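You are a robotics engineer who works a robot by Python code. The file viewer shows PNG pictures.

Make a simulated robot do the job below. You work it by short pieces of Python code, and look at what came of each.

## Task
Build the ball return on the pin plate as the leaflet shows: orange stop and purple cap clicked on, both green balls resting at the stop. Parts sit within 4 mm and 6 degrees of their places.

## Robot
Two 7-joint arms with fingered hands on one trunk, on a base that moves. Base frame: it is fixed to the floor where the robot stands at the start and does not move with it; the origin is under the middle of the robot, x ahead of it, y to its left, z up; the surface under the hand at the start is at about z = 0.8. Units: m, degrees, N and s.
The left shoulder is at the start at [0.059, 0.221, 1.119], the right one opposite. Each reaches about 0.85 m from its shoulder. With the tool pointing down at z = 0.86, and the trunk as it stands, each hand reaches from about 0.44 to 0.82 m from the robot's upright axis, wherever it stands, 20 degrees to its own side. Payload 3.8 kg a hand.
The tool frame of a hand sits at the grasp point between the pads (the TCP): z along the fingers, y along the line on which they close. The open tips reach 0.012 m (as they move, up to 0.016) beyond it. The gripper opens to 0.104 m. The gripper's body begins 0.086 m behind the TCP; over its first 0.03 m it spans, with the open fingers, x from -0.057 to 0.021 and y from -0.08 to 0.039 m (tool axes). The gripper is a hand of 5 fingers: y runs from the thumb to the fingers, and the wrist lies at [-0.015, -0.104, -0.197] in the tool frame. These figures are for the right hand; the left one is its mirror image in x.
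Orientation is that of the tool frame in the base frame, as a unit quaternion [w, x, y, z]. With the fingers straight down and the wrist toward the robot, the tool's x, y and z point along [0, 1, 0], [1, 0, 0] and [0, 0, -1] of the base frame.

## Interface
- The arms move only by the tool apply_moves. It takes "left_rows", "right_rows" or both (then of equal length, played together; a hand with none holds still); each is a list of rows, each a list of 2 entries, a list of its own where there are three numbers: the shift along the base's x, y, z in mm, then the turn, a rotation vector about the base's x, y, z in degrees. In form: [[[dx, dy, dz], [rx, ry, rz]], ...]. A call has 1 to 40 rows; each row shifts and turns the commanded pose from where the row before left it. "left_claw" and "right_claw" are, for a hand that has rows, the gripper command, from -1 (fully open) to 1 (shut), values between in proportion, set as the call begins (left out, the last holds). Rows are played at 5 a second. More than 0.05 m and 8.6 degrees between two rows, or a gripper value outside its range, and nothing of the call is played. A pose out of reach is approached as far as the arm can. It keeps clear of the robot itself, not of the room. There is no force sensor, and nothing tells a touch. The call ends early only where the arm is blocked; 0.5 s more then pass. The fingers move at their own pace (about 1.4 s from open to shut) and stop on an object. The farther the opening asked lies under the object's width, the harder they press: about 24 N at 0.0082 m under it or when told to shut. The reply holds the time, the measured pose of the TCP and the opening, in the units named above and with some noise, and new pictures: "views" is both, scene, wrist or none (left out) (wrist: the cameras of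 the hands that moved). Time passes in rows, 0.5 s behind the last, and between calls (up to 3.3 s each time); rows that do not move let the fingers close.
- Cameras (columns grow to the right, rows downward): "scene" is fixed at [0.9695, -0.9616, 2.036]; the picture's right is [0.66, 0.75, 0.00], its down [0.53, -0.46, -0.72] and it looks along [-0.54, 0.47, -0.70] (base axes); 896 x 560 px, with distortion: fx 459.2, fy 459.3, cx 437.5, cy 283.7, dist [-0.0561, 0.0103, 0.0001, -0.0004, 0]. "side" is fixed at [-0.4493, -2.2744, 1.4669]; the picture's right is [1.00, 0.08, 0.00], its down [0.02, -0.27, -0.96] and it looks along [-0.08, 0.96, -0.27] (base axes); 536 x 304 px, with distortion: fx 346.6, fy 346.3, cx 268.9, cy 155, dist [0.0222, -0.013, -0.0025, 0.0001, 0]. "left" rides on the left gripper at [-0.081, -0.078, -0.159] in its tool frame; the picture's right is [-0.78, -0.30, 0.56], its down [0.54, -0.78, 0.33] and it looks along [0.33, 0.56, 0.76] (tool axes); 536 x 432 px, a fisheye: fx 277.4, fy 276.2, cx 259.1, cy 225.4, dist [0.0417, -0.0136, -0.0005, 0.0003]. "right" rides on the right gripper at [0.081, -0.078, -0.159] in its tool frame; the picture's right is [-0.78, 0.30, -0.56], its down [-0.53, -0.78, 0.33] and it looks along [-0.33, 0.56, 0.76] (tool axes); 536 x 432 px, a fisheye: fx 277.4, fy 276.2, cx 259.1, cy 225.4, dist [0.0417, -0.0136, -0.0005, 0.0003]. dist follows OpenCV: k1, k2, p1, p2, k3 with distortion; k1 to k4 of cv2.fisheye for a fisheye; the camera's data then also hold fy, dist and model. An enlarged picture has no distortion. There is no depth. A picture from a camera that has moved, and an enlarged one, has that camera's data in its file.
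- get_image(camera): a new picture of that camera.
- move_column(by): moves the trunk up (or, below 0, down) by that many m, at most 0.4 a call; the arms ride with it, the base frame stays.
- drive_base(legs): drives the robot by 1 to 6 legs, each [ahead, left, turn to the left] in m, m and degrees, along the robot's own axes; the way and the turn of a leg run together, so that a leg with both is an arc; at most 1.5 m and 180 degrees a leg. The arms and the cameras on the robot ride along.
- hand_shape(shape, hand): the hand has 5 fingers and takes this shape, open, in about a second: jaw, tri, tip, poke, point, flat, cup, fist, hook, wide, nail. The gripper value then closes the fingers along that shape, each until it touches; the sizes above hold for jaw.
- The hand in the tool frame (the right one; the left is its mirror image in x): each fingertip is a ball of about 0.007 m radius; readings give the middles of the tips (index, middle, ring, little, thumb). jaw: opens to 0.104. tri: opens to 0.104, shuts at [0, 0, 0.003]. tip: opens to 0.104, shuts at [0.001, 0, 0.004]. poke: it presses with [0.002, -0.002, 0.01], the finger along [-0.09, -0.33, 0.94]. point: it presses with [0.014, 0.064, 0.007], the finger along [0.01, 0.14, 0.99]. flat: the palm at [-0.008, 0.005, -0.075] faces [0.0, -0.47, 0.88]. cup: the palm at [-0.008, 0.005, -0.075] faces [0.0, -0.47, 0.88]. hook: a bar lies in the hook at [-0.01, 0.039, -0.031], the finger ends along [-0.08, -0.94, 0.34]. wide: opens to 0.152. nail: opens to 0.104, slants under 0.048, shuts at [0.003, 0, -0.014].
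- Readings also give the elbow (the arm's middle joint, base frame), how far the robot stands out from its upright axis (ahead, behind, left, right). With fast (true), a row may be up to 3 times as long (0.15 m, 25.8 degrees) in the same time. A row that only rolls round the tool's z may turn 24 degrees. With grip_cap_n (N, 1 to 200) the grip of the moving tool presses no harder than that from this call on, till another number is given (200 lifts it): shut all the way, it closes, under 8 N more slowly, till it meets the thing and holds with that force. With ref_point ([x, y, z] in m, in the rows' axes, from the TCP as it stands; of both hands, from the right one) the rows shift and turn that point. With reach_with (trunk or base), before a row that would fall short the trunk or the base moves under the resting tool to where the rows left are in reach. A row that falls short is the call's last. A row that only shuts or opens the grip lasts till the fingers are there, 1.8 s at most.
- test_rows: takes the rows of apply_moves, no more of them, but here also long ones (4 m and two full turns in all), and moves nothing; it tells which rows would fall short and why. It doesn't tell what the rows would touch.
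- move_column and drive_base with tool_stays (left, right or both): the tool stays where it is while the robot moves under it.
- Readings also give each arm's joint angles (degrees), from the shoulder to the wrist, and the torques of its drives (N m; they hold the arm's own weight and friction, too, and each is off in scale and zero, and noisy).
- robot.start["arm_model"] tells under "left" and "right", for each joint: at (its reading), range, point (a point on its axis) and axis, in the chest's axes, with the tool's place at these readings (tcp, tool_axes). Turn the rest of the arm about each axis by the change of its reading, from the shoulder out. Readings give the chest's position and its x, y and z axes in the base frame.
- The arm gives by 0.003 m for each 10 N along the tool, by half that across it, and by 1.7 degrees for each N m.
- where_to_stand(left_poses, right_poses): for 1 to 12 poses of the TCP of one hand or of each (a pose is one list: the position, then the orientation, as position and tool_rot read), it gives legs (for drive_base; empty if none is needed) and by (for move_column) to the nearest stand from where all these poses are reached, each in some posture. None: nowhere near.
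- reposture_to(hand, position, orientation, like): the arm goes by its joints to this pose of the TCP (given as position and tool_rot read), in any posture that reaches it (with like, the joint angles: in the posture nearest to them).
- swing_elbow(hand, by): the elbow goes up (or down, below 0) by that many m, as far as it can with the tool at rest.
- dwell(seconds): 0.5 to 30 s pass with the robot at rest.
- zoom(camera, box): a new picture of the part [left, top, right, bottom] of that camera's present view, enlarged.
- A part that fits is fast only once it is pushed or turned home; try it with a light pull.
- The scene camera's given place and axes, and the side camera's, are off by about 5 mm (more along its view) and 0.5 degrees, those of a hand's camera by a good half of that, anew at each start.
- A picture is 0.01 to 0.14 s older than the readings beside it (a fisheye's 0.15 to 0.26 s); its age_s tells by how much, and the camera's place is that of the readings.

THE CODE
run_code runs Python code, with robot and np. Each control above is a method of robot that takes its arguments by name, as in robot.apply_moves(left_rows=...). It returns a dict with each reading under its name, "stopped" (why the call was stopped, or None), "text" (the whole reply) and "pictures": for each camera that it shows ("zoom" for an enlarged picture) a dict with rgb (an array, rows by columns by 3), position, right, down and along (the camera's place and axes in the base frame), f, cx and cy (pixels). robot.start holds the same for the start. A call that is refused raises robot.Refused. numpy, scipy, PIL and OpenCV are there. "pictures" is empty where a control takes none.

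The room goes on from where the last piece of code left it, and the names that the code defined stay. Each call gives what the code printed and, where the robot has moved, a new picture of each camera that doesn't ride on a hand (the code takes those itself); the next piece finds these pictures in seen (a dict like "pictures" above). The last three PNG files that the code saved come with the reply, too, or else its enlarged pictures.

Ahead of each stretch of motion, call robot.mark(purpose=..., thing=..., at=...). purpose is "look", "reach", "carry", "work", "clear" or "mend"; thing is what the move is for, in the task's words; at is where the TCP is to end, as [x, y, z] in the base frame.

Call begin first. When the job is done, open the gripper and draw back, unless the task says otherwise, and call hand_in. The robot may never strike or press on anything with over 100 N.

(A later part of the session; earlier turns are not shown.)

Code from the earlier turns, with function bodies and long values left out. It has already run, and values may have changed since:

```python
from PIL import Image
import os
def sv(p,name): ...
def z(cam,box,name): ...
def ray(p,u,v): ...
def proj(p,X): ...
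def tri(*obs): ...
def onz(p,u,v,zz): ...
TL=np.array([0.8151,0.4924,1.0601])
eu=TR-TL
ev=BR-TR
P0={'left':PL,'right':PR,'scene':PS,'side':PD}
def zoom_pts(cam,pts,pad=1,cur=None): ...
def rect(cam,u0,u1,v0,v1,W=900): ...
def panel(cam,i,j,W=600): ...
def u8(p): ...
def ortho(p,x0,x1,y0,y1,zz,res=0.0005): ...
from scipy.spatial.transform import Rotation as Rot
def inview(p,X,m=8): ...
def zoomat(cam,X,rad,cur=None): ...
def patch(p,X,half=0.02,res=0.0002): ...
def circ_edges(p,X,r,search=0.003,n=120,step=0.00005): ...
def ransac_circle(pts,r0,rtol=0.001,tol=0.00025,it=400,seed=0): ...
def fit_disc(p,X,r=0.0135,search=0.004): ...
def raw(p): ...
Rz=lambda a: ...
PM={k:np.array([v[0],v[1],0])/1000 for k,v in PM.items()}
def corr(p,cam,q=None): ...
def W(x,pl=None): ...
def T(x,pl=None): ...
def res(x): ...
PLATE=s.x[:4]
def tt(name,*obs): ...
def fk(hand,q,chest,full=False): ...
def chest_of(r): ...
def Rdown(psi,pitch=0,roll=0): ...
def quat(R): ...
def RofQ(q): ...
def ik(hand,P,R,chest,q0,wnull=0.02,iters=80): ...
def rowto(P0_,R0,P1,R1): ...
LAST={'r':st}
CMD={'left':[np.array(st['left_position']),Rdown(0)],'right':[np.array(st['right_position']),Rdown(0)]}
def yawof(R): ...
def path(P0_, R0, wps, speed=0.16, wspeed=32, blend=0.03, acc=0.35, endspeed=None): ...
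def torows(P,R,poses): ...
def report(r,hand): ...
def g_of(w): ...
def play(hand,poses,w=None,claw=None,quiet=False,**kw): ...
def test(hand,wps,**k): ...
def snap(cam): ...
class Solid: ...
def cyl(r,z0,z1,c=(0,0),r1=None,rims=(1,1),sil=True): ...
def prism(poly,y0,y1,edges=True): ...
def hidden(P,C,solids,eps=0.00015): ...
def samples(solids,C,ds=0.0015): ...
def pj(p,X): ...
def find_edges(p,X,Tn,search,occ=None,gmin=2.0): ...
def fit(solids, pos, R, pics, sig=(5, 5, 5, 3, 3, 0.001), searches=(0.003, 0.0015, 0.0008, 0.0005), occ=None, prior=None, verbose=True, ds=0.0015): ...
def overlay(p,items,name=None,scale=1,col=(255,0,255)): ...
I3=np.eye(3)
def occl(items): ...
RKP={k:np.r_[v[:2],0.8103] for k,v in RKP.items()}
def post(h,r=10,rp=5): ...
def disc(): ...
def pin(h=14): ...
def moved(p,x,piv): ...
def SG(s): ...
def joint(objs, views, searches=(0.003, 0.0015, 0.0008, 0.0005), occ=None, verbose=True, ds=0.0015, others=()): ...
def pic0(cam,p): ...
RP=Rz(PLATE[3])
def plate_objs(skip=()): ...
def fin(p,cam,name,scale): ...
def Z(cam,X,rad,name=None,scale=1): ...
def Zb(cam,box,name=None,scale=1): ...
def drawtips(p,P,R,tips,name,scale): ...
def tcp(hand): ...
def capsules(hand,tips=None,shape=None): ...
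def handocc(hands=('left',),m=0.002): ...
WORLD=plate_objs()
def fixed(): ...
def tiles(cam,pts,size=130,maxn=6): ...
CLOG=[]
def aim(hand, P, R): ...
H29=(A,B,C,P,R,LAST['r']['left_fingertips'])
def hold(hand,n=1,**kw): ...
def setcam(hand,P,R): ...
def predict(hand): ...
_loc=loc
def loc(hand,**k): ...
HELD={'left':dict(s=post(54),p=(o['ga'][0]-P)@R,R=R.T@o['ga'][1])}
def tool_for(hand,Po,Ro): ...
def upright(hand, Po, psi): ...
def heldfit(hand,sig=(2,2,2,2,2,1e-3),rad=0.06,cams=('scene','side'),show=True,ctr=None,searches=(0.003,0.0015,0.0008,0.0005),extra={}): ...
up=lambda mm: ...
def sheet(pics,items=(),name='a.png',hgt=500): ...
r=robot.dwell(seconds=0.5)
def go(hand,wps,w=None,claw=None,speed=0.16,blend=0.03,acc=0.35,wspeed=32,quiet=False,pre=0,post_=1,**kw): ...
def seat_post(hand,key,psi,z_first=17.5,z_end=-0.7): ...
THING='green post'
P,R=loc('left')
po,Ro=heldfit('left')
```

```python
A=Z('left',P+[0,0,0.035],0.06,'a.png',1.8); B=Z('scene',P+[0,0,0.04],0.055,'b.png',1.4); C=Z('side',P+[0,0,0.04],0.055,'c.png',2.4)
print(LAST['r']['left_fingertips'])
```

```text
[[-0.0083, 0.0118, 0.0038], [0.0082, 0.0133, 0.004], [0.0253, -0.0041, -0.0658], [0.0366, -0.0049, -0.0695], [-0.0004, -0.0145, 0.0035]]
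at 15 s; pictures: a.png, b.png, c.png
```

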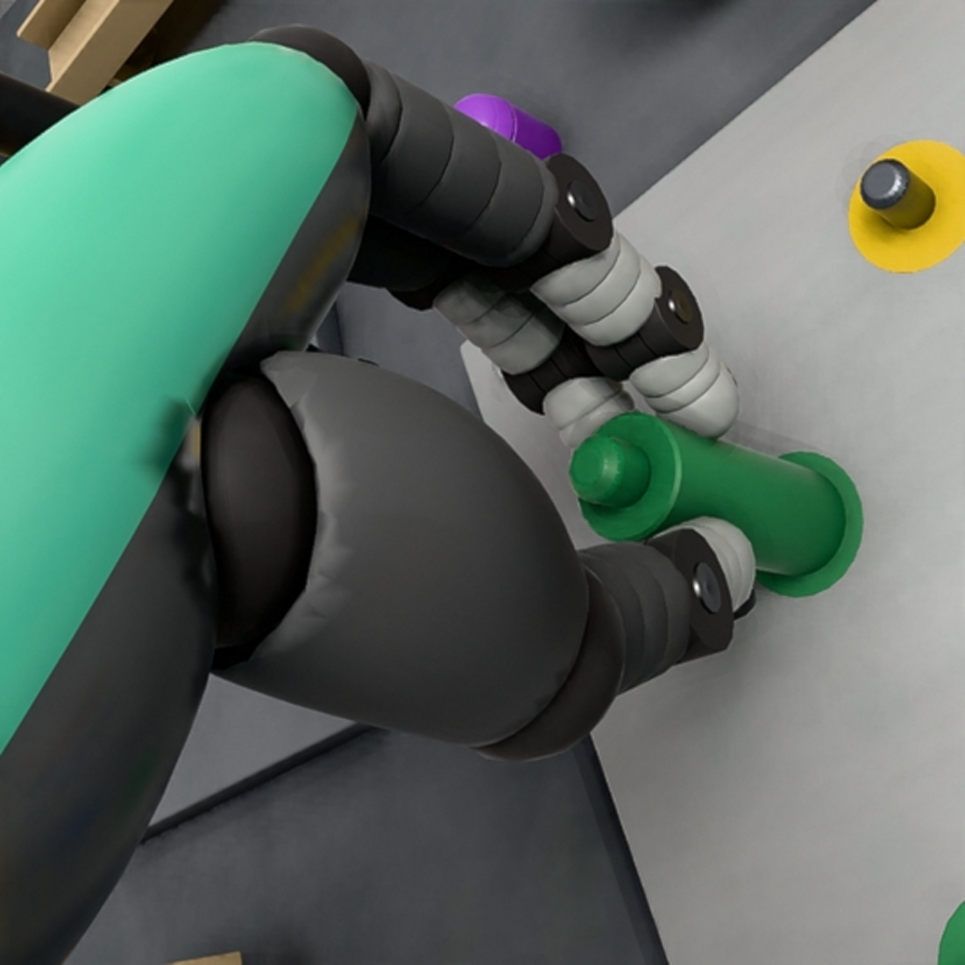

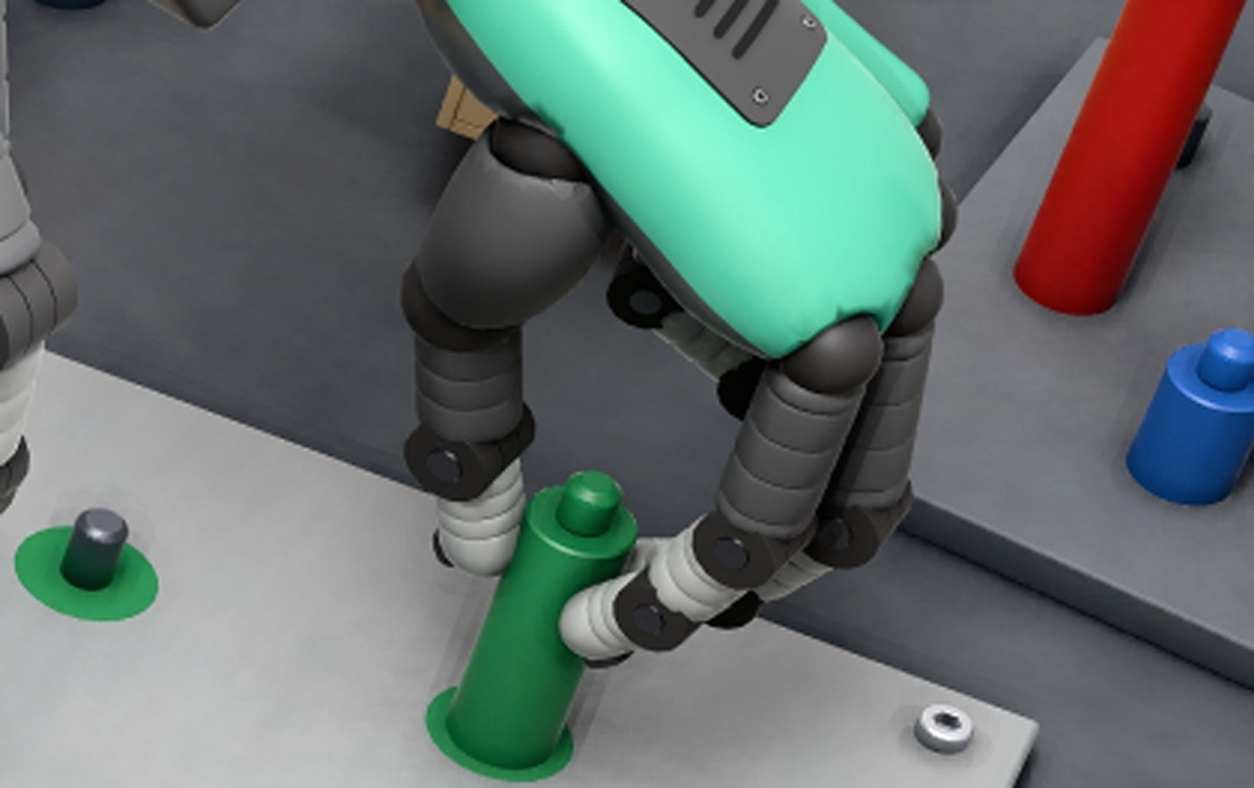

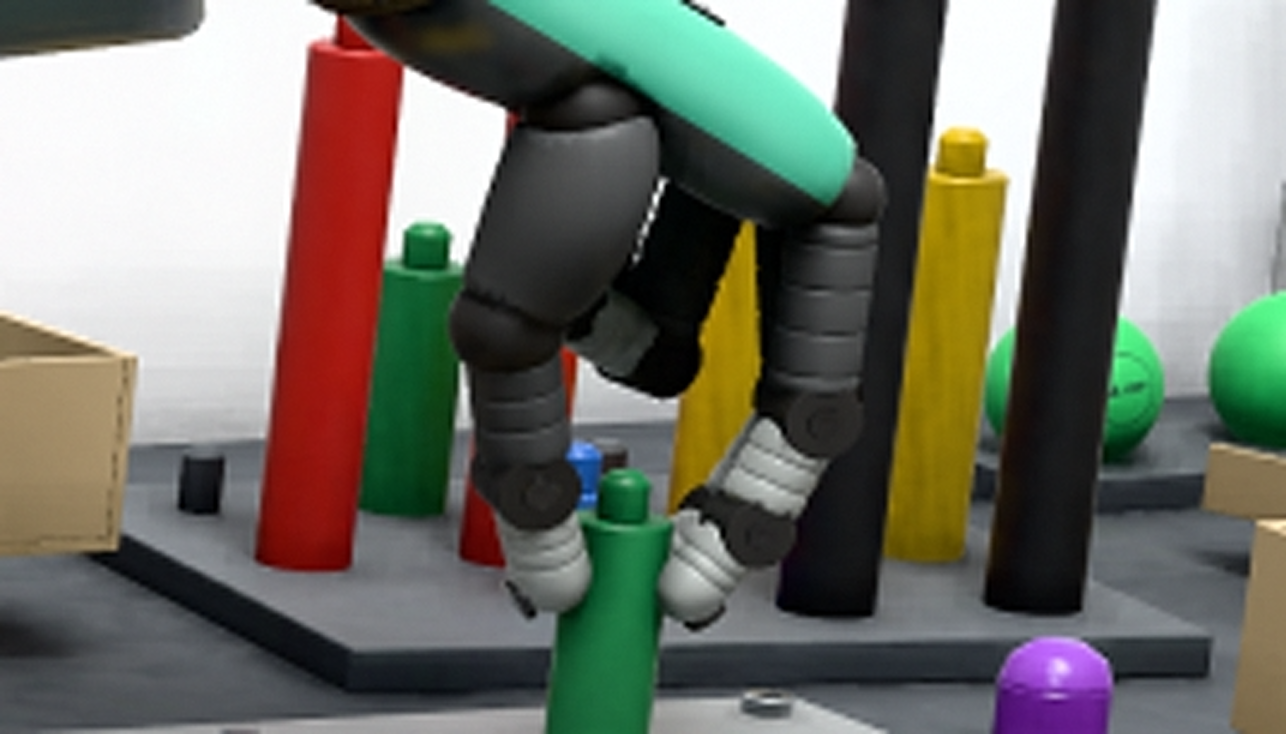

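```python
for n,obs in [('idx PIP',[(A,580,200),(B,730,551),(C,821,422)]),('idx DIP',[(A,679,307),(B,647,620),(C,763,537)]),('th IP',[(A,705,588),(B,443,464),(C,538,494)]),('idx tip',[(A,702,398),(B,594,624),(C,692,592)]),('th tip',[(B,476,540),(C,555,578)]),('idx MCP',[(B,830,352),(C,845,192)]),('th MP',[(B,460,298),(C,506,322)]),('th base',[(B,545,155),(C,590,110)]),('ring PIP',[(B,750,390),(C,660,360)])]:
    X,e=tri(*obs); print(n,((X-P)@R*1000).round(1),e)
A,B,C,P2,R2,_=H29; sv(A,'a.png');sv(B,'b.png');sv(C,'c.png')
```

```text
idx PIP [-20.2  27.2 -34.2] [0.3, 0.1, 0.2]
idx DIP [-18.5  19.1  -9.7] [0.4, 0.3, 0.5]
th IP [ -9.7 -25.3 -16.5] [0.2, 0.1, 0.1]
idx tip [-10.7  10.5   3.5] [0.3, 0.5, 0.6]
th tip [ -4.  -15.4   2.5] [0.2, 0.2]
idx MCP [-13.8  28.1 -80.1] [0.3, 0.3]
th MP [ -4.5 -34.6 -50.5] [0.7, 0.7]
th base [-13.7 -29.3 -96.3] [0.9, 0.9]
ring PIP [ 20.1  15.2 -36.6] [0.4, 0.4]
at 15 s; pictures: a.png, b.png, c.png
```

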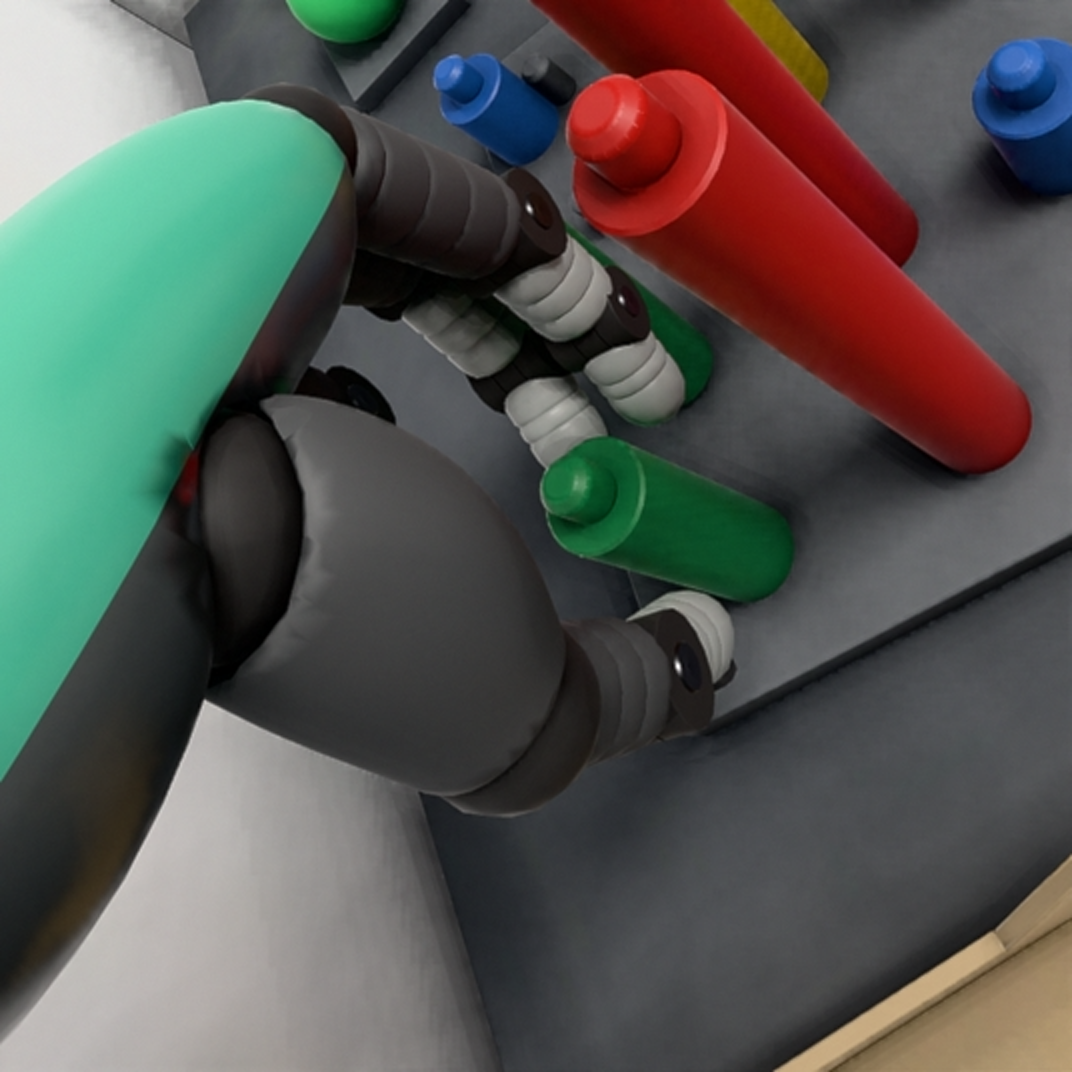

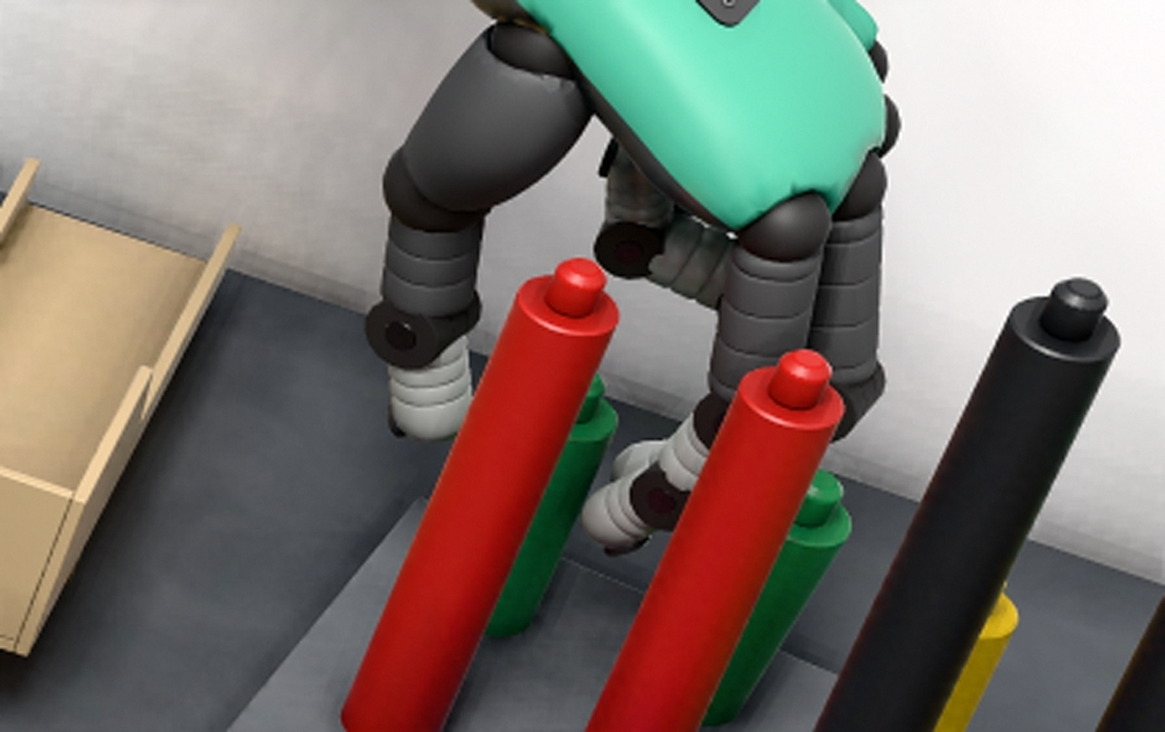

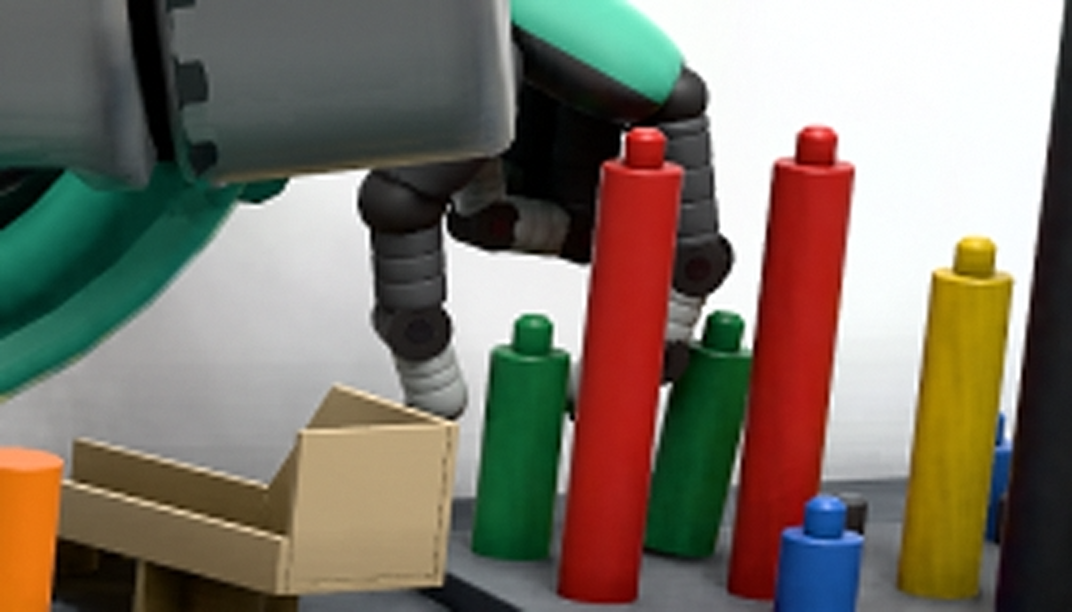

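```python
def capsules(hand,tips=None,shape=None):
    r=LAST['r']; t=np.array(r[hand+'_fingertips'] if tips is None else tips)*1000; s=1 if hand=='left' else -1
    t=t*[s,1,1]; C=[]; ex=np.array([1,0,0.])
    mcp=np.array([[-12,28,-80],[10,31,-78],[31,28,-80],[49,23,-83.]])
    for i in range(4):
        if t[i,2]>-32:
            k=t[i,1]; e=[0,6.5,3,0][i]; dz=t[i,2]-4
            pip=np.array([0.45*mcp[i,0]+0.55*t[i,0],min(27.2+0.85*(k-11.8),31+0.55*k)+e,-34.5+e*0.2+dz*0.3]); dip=np.array([0.2*mcp[i,0]+0.8*t[i,0],min(19.1+1.05*(k-11.8),16+0.8*k)+e*0.6,-10+e*0.2+dz*0.8])
        else: pip=np.array([mcp[i,0]-3,16,-38.]); dip=np.array([t[i,0],-4,-43.])
        C+=[(mcp[i],pip,9.5),(pip,dip,7.5),(dip,t[i],7.3),(pip-5*ex,pip+5*ex,8.5),(dip-5*ex,dip+5*ex,7.8)]
    k=t[4,1]; mp=np.array([-2,-34.6+0.5*(k+14.5),-50.5]); ip=np.array([0,-25.3+0.85*(k+14.5),-16.5])
    C+=[(np.array([-8,-27,-88.]),0.5*(mp+[-8,-27,-88.]),17),(0.5*(mp+[-8,-27,-88.]),mp,12.5),(mp,ip,9.5),(ip,t[4],8),(ip-5*ex,ip+5*ex,9)]
    for xx in (-9,10,28,44): C.append((np.array([xx,20,-86.]),np.array([xx*0.6+4,-45,-125.]),14))
    C.append((np.array([15,-66,-146.]),np.array([15,-104,-197.]),44))
    return [(a_*[s,1,1]/1000,b_*[s,1,1]/1000,r_/1000) for a_,b_,r_ in C]
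def tips_for(hand,shape,w):
    k=w/2+0.007
    t={'tri':[[-.0087,k,.0035],[.009,k,.004],[.025,-.007,-.056],[.036,-.008,-.062],[0,-k,.0025]],
       'jaw':[[-.006,k,.0035],[.011,k,.004],[.028,k+.001,0],[.043,k+.001,-.012-.007*w/.104],[0,-k,.0025]]}[shape]
    return np.array(t)*([1,1,1] if hand=='left' else [-1,1,1])
def spheres(hand,tips):
    S=[]
    for a_,b_,r_ in capsules(hand,tips)+[(np.array([-0.081,-0.078,-0.159])*([1,1,1] if hand=='left' else [-1,1,1]),np.array([-0.085,-0.085,-0.172])*([1,1,1] if hand=='left' else [-1,1,1]),0.024)]:
        for s_ in np.linspace(0,1,max(2,int(np.linalg.norm(b_-a_)/(r_*0.4))+1)): S.append(np.r_[a_+(b_-a_)*s_,r_])
    return np.array(S)
def sdist(X,s):
    if s.kind=='cyl':
        dr=np.linalg.norm(X[:,:2]-s.c,axis=1)-max(s.r,s.r1); dz=np.maximum(s.z0-X[:,2],X[:,2]-s.z1)
        return np.where((dr>0)&(dz>0),np.hypot(dr,dz),np.maximum(dr,dz))
    d=X@s.eq[:,:3].T+s.eq[:,3]; d2=np.sort(np.maximum(d,0),1)[:,-2:]
    return np.where(d.max(1)>0,np.maximum(d.max(1),0.9*np.linalg.norm(d2,axis=1)),d.max(1))
def box(x0,x1,y0,y1,z0,z1,edges=False): return prism([(x0,z0),(x1,z0),(x1,z1),(x0,z1)],y0,y1,edges)
_lo=(TL+ev); _lu=eu/np.linalg.norm(eu); _lf=np.cross([0,0,1.],_lu); _lo[2]=0.8003
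OBST={'wall':dict(s=[box(-1500,900,445,600,-800,1200)],p=PLATE[:3],R=RP),
      'table':dict(s=[box(-193,520,-1500,431,-60,-10)],p=PLATE[:3],R=RP),
      'plate':dict(s=[box(-140,140,-145,145,-10,0)],p=PLATE[:3],R=RP),
      'rack':dict(s=[box(-25,163,-130,28,-10,0)],p=RKP['ga'],R=Rz(np.radians(8))),
      'leaflet':dict(s=[prism([(0,0),(160,0),(155,275)],-430,10,False)],p=_lo,R=np.array([_lf,-_lu,[0,0,1.]]).T),
      'orange':dict(s=[cyl(12,0,71)],p=np.array([0.2997,0.4894,0.8003]),R=I3),
      'gate0':dict(s=[box(-52,52,-11,11,0,113)],p=np.array([0.2649,0.5859,0.8003]),R=Rz(np.radians(137))),
      'chuteA':dict(s=[box(0,173,-25,25,0,68)],p=W([0.005,0.24,-0.01]),R=Rz(np.radians(103))),
      'cap':dict(s=[cyl(12,0,27)],p=np.array([0.592,0.47,0.8003]),R=I3)}
def clear(hand,poses,shape,w,skip=(),held=None,top=4,ret=False):
    S=spheres(hand,tips_for(hand,shape,w)); res={}
    obs={k:v for k,v in list(WORLD.items())+list(OBST.items()) if k not in skip and not v.get('flat')}
    if held:
        Hp=[]
        for s in held['s']:
            V_=s.V; Hp.append(V_)
            if s.kind=='cyl': Hp+=[V_[:16]+(V_[16:]-V_[:16])*t for t in (.2,.4,.6,.8)]
            else: Hp+=[np.array([V_[i]+(V_[j]-V_[i])*t for t in np.arange(1,12)/12]) for i,j in s.E]
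        Hp=np.vstack(Hp)@held['R'].T+held['p']
    dense=[]
    for (Pa,Ra),(Pb,Rb) in zip(poses[:-1],poses[1:]):
        n=int(np.linalg.norm(Pb-Pa)/0.008)+1; dense+=[(Pa+(Pb-Pa)*j/n,Ra if j<n/2 else Rb) for j in range(n)]
    dense.append(poses[-1])
    for tag,pts,rad in [('hand',S[:,:3],S[:,3])]+([('part',Hp,np.zeros(len(Hp)))] if held else []):
        X=np.vstack([P_+pts@R_.T for P_,R_ in dense]); rr_=np.tile(rad,len(dense))
        for k,o in obs.items():
            Xl=(X-o['p'])@o['R']; d=np.min([sdist(Xl,s) for s in o['s']],0)-rr_; i=d.argmin()
            res[tag,k]=(d[i],i//len(pts)/max(1,len(dense)-1),pts[i%len(pts)])
    srt=sorted(res.items(),key=lambda kv:kv[1][0])
    if ret: return srt
    print('clear:','; '.join('%s-%s %.1f @%.2f %s'%(*k,v[0]*1000,v[1],(v[2]*1000).round().astype(int).tolist()) for k,v in srt[:top]))
def check(hand,wps,shape,w,skip=(),held=None,top=4,**k):
    clear(hand,[tuple(CMD[hand])]+path(*CMD[hand],wps,**k),shape,w,skip,held,top); return test(hand,wps,**k)
GOOD=[CLOG[i] for i in (0,1,2,5)]
def off(hand,P):
    c=[c for c in GOOD if c[0]==hand]; w_=np.array([1/(np.linalg.norm(x[1]-P)+0.02)**4 for x in c]); w_/=w_.sum()
    return sum(a_*(x[1]-x[3]) for a_,x in zip(w_,c)),Rot.from_rotvec(sum(a_*Rot.from_matrix(x[2]@x[4].T).as_rotvec() for a_,x in zip(w_,c))).as_matrix()
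def aimf(hand,P,R):
    d,Rd=off(hand,np.array(P)); return np.array(P)-d,Rd.T@R
def predict(hand):
    snap(hand); c=[c for c in CLOG if c[0]==hand]
    if not c: return tcp(hand)
    d,Rd=off(hand,CMD[hand][0]); P=CMD[hand][0]+d; R=Rd@CMD[hand][1]
    P2=np.array(LAST['r'][hand+'_position'])+np.mean([x[1]-x[5] for x in c[-6:]],0)
    P=0.5*(P+P2) if np.linalg.norm(P-P2)<0.003 else P2
    setcam(hand,P,R); return P,R
print([((c[1]-c[3])*1000).round(1) for c in GOOD])
WORLD['G1']=dict(s=post(54),p=W(PM['g1']),R=I3)
for k in ('pin_g1',): WORLD.pop(k)
Pc,Rc=CMD['left']; Rg=Rdown(8); Pg=RKP['gb']+up(46)-0.0013*Rg[:,1]; tg=aimf('left',Pg,Rg)
wps=[(Pc+up(45),Rc),(np.array([0.475,0.52,0.975]),Rdown(10)),(tg[0]+up(125),tg[1]),(tg[0]+up(50),tg[1]),tg]
if check('left',wps,'tri',0.030,blend=0.05):
    pass
```

```text
[array([ 1.4, -0. , -0.3]), array([ 1.2, -0.9, -0.9]), array([ 1.5, -0.6, -1.1]), array([ 1.7, -0.3,  1.2])]
clear: hand-gb 3.6 @0.98 [-9, 22, 3]; hand-G1 4.7 @0.03 [-9, 22, 3]; hand-ya 20.5 @1.00 [-15, 36, -35]; hand-ra 21.1 @1.00 [-5, -33, -69]
17 rows: every row is in reach
at 15 s; pictures: scene, side
```

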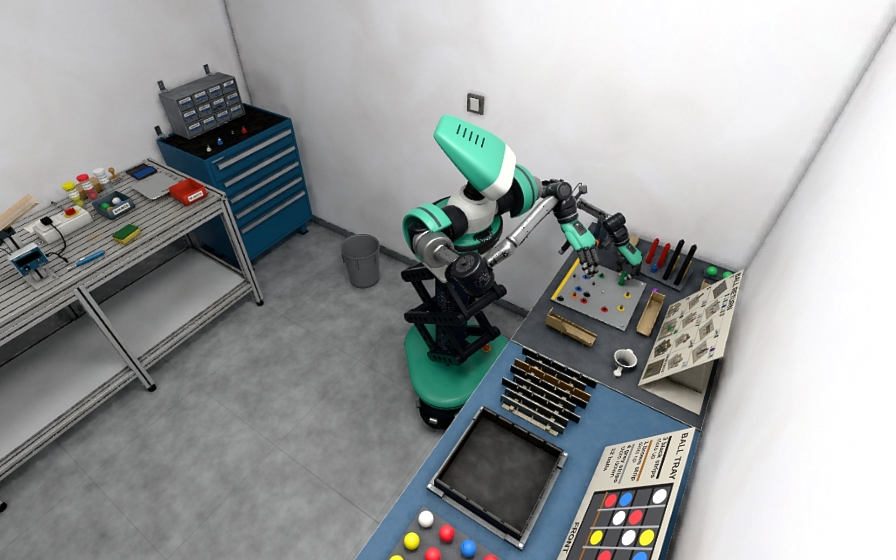

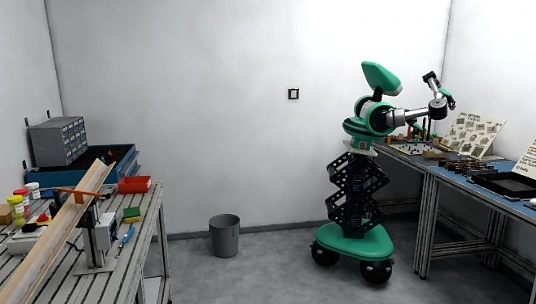

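```python
def release(hand,w):
    robot.mark(purpose='clear',thing=THING,at=CMD[hand][0].tolist()); return hold(hand,1,w=w,quiet=True)
release('left',0.034)
robot.mark(purpose='reach',thing='green post',at=Pg.tolist())
go('left',wps,blend=0.05,acc=0.25)
P,R=loc('left'); GOOD.append(CLOG[-1]); print('post in tool',((RKP['gb']-P)@R*1000).round(1))
sheet([Z('left',P-up(15),0.06),Z('scene',P,0.06),Z('side',P,0.06)]); Z('scene',W(PM['g1'])+up(30),0.06,'b.png');
```

```text
t 20.7 stopped None | P [0.5215 0.6705 0.8577] T [146.7 320.9  47.4] yaw 8.2 | meas-cmd mm [-1.3 -1.7  0.4] deg [-0.09  0.06  0.18] | grip 0.0336
  q [40.7, 66.1, -7.1, 54.3, 72.4, -63.7, -24.1] tau [10.63, 12.42, 5.77, 3.86, 0.21, 0.61, -0.08] elbowT [-262.  241.  222.] chest [0.0205, -0.0001, 1.1263]
loc left T [148.86 320.26  47.17] true-cmd [ 1.01 -1.75  0.18] [-0.15 -0.05  0.19] true-read [ 2.27 -0.   -0.27] step [-0.07 -0.61 -0.07] [-0.1   0.37  0.2 ] 5 tiles
post in tool [ 1.   2.1 47.2]
at 21 s; pictures: scene, side, a.png, b.png
```

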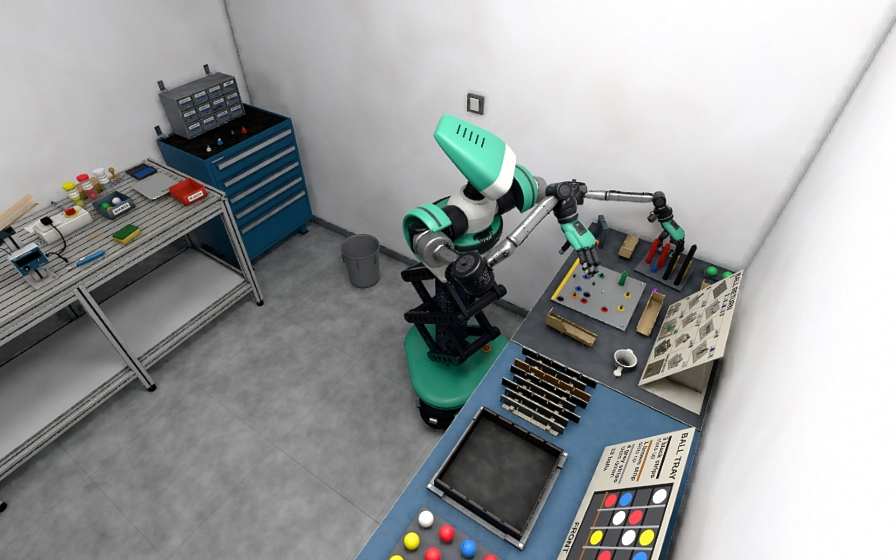

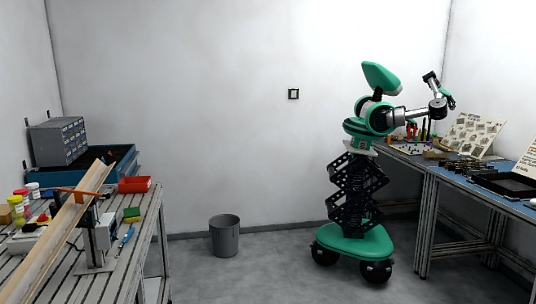

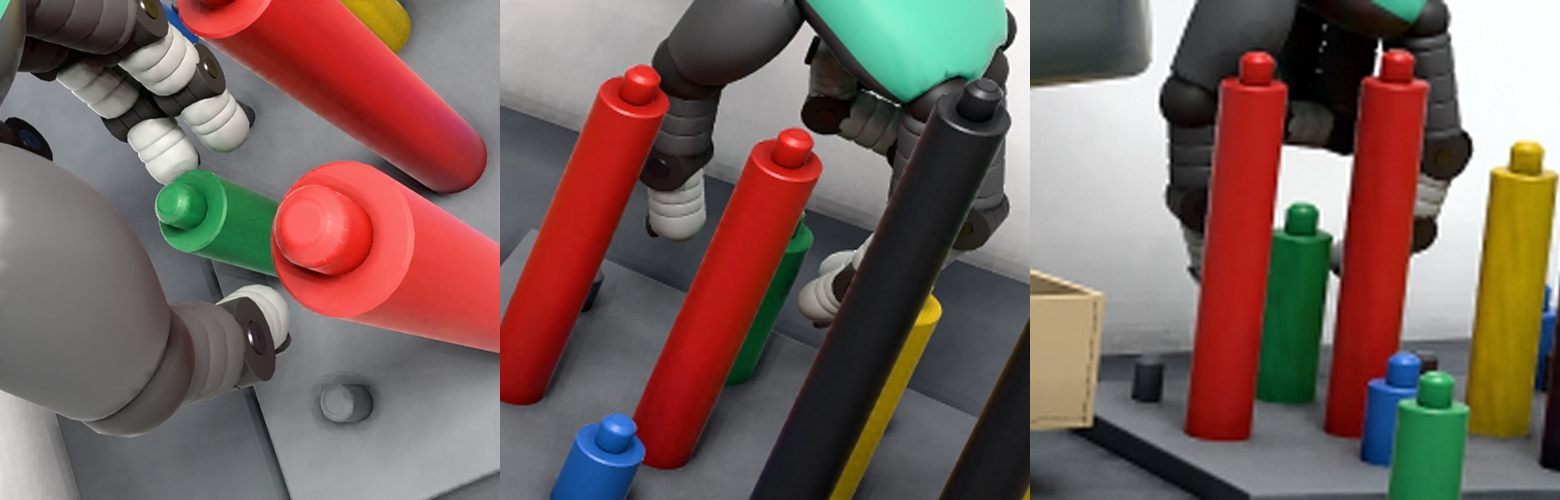

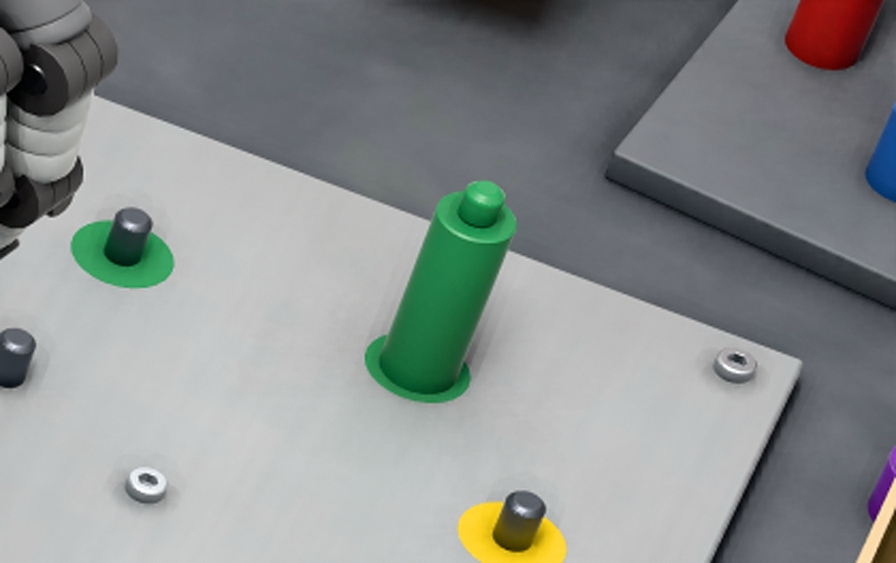

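```python
def grip(hand,key,ptool,cap=15,rows=1):
    # last small centring while the fingers close
    P,R=tcp(hand); d=WORLD[key]['p']-(P+R@np.array(ptool)/1000)
    if np.linalg.norm(d)>0.0007: play(hand,[(CMD[hand][0]+d,CMD[hand][1])],claw=1,grip_cap_n=cap,quiet=True)
    else: hold(hand,1,claw=1,grip_cap_n=cap,quiet=True)
    r=LAST['r']
    print('grip',r[hand+'_grip_width'],r[hand+'_fingertips'])
def take(hand,key,sig=(2,2,1,3,3,1e-3),**k):
    o=WORLD.pop(key); P,R=loc(hand); HELD[hand]=dict(s=o['s'],p=(o['p']-P)@R,R=R.T@o['R']); return heldfit(hand,sig=sig,**k)
P,R=tcp('left'); d=WORLD['gb']['p']-(P+R@np.array([0,0.0013,0.046]))
Pc,Rc=CMD['left']; r=play('left',[(Pc+d,Rc)]+[(Pc+d,Rc)]*3,claw=1,grip_cap_n=15); print(r['left_fingertips'])
take('left','gb')
```

```text
t 21.9 stopped None | P [0.5237 0.6705 0.8575] T [148.8 320.3  47.2] yaw 8.2 | meas-cmd mm [ 0.3 -2.9  1.4] deg [-0.18  0.13  0.18] | grip 0.0162
  q [41.3, 65.7, -7.4, 53.6, 72.2, -63.7, -24.5] tau [10.05, 12.56, 5.76, 4.24, 0.22, 0.65, -0.07] elbowT [-259.  242.  218.] chest [0.0207, 0.0, 1.1263]
[[-0.0085, 0.012, 0.0036], [0.0083, 0.0156, 0.0036], [0.0247, -0.007, -0.0543], [0.036, -0.0081, -0.062], [0.0004, -0.0185, 0.0026]]
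loc left T [150.36 321.01  46.53] true-cmd [ 1.6  -1.74  0.7 ] [-0.09 -0.06  0.2 ] true-read [ 1.31  1.12 -0.7 ] step [-0.08  0.44 -0.56] [0.06 0.01 0.02] 4 tiles
held T [151.07 321.95   0.32] d [0.04 1.   0.32] [ 1.8 -1.9 -0. ] sd [0.12 0.29 0.17] [0.32 0.19 0.  ] {'left': '70/79', 'scene': '25/33', 'side': '41/87'}
held in tool [ 1.01  0.89 46.21] tilt(T) [-2.31 -1.23] yawT -15.25
at 22 s; pictures: scene, side, a.png
```

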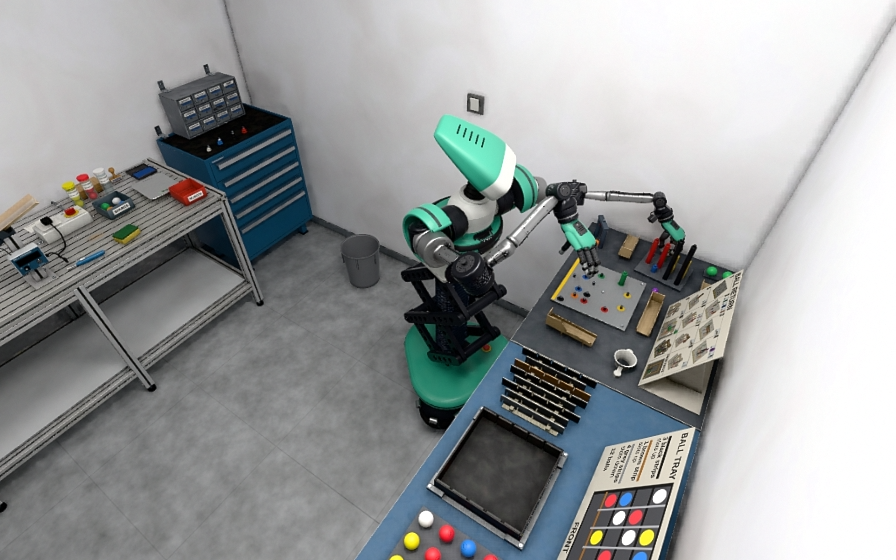

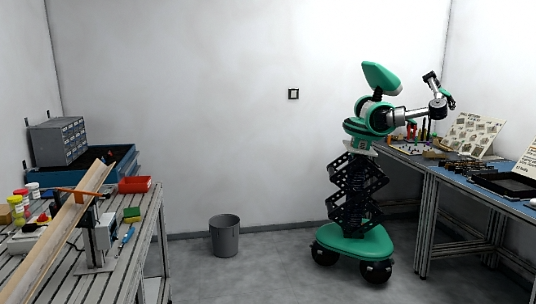

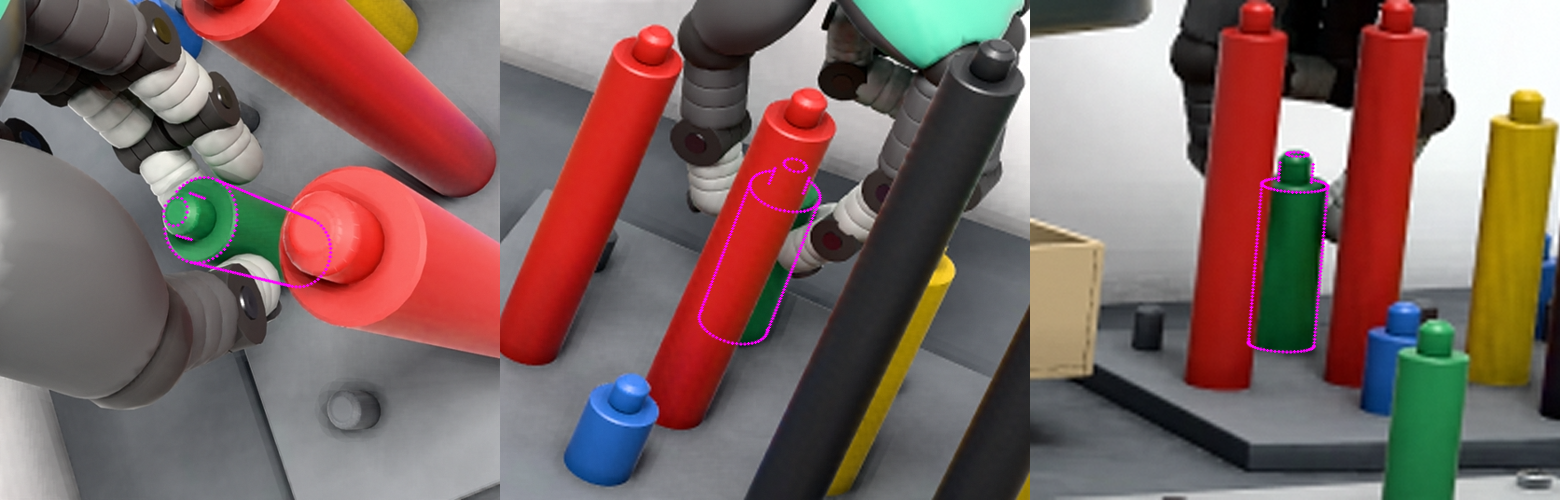

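```python
r=hold('left',1,claw=1); print(r['left_fingertips'])
P,R=loc('left'); heldfit('left',show=False)
Pc,Rc=CMD['left']
tgt=aimf('left',*upright('left',W(PM['g2'])+up(22),12))
wps=[(Pc+up(25),Rc),(Pc+up(155)+[-0.012,-0.005,0],Rc),(np.r_[0.47,0.56,Pc[2]+0.158],Rdown(10)),(tgt[0]+up(60),tgt[1]),tgt]
if check('left',wps,'tri',0.012,held=HELD['left'],blend=0.05,top=6) and r['left_grip_width']<0.014:
    robot.mark(purpose='carry',thing='green post',at=tgt[0].tolist())
    go('left',wps,blend=0.05)
    P,R=loc('left'); GOOD.append(CLOG[-1]); po,Ro=heldfit('left'); print('off pin',(T(po)-PM['g2'])*1000)
```

```text
t 22.6 stopped None | P [0.5236 0.6704 0.8574] T [148.7 320.2  47.1] yaw 8.2 | meas-cmd mm [ 0.2 -3.   1.3] deg [-0.18  0.13  0.18] | grip 0.0152
  q [41.3, 65.7, -7.4, 53.6, 72.1, -63.7, -24.5] tau [10.35, 12.84, 5.88, 4.17, 0.28, 0.66, -0.05] elbowT [-259.  242.  218.] chest [0.0207, 0.0, 1.1263]
[[-0.0093, 0.0109, 0.0031], [0.009, 0.0143, 0.0038], [0.0248, -0.0066, -0.0597], [0.0359, -0.0068, -0.0662], [0.0004, -0.0149, 0.0017]]
loc left T [150.14 321.19  45.94] true-cmd [ 1.34 -1.62  0.1 ] [-0.11 -0.03  0.2 ] true-read [ 1.16  1.33 -1.2 ] step [-0.2   0.51 -1.11] [0.04 0.03 0.02] 4 tiles
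held T [151.24 321.73   0.61] d [ 0.49 -0.27  0.89] [-0.9  -0.48 -0.  ] sd [0.11 0.28 0.2 ] [0.3  0.21 0.  ] {'left': '54/60', 'scene': '23/29', 'side': '38/82'}
held in tool [ 0.67  1.33 45.32] tilt(T) [-2.5  -0.23] yawT -15.21
clear: part-rack 0.1 @0.00 [-2, -8, 46]; part-pin_g2 7.2 @1.00 [-4, 10, 45]; part-table 10.1 @0.00 [-2, -8, 46]; part-plate 20.9 @1.00 [-7, 7, 45]; hand-rb 22.8 @0.12 [-14, 20, -10]; hand-ra 22.8 @0.00 [-5, -30, -69]
19 rows: every row is in reach
at 23 s; pictures: scene, side, 260_zoom.png, 261_zoom.png, 262_zoom.png
```

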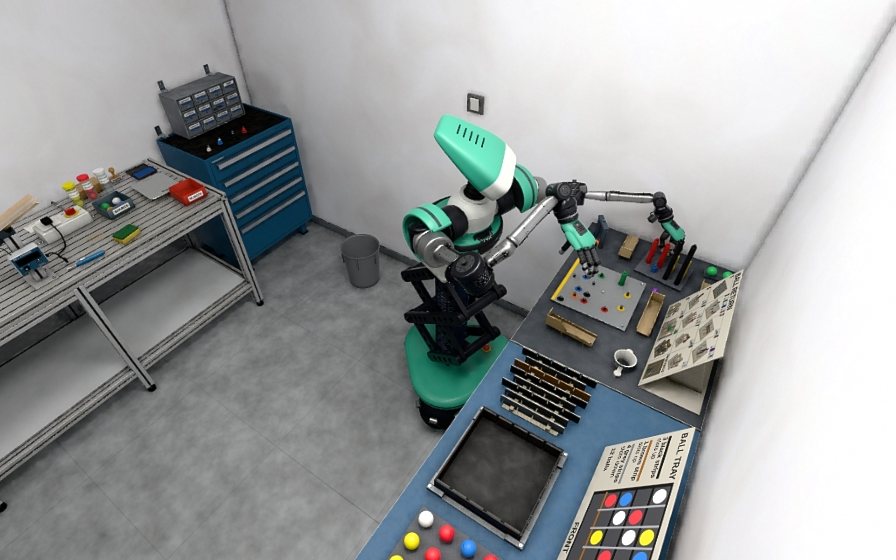

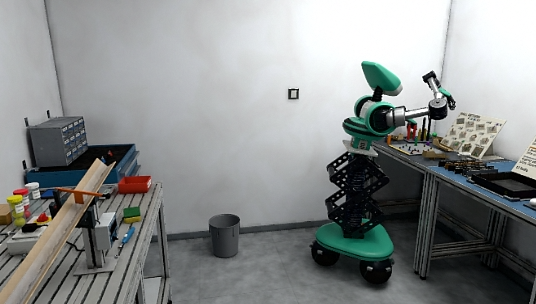

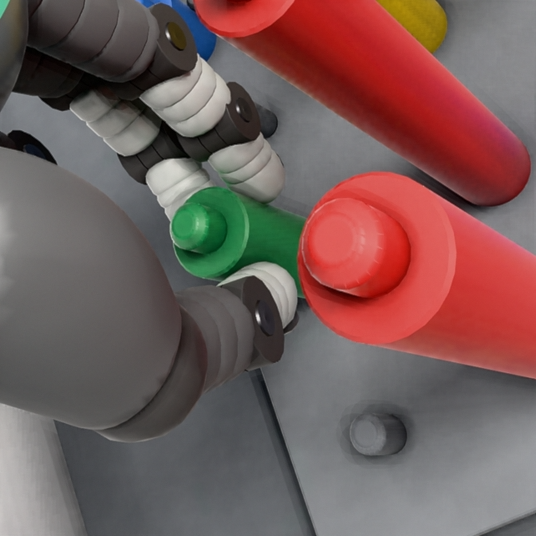

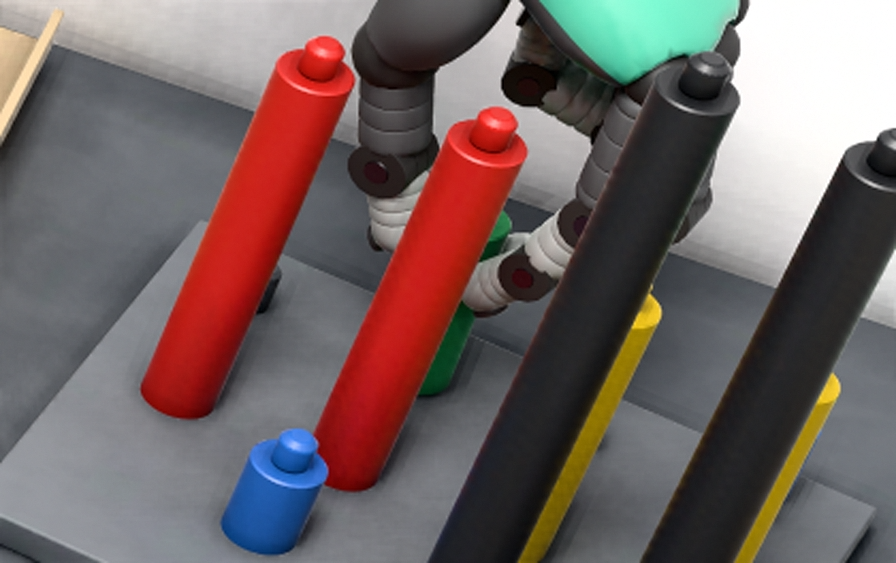

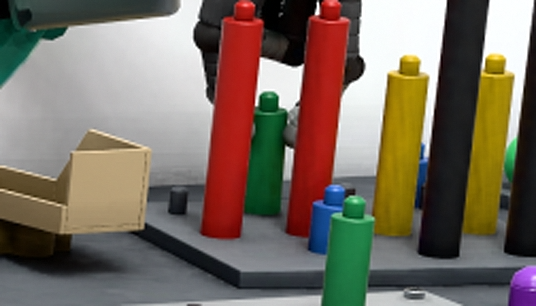

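```python
robot.mark(purpose='carry',thing='green post',at=tgt[0].tolist())
go('left',wps,blend=0.05)
P,R=loc('left'); GOOD.append(CLOG[-1]); po,Ro=heldfit('left'); print('off pin',(T(po)-PM['g2'])*1000)
```

```text
t 26.8 stopped None | P [0.4075 0.3952 0.8779] T [-35.6  85.1  67.6] yaw 11.7 | meas-cmd mm [ 0.1 -0.3  1.4] deg [-0.07  0.05 -0.12] | grip 0.0133
  q [-9.7, 47.6, 31.0, 132.1, 46.6, -87.5, 24.2] tau [4.69, 7.54, 5.97, 3.79, -0.32, 0.72, -0.1] elbowT [-393.  236.  125.] chest [0.0208, -0.0001, 1.1259]
loc left T [-34.01  84.29  68.71] true-cmd [ 1.87 -0.65  2.46] [-0.18  0.06 -0.05] true-read [ 1.74 -0.39  1.07] step [ 0.11 -0.65  1.07] [-0.13  0.14 -0.24] 6 tiles
held T [-35.43  85.52  21.19] d [-0.63  0.85 -2.18] [-0.25  1.38 -0.  ] sd [0.08 0.13 0.15] [0.21 0.15 0.  ] {'left': '66/85', 'scene': '58/103', 'side': '39/107'}
held in tool [ 1.66  1.01 47.51] tilt(T) [ 1.56 -0.04] yawT -11.65
off pin [-0.4282  0.5181 21.1948]
at 27 s; pictures: scene, side, a.png
```

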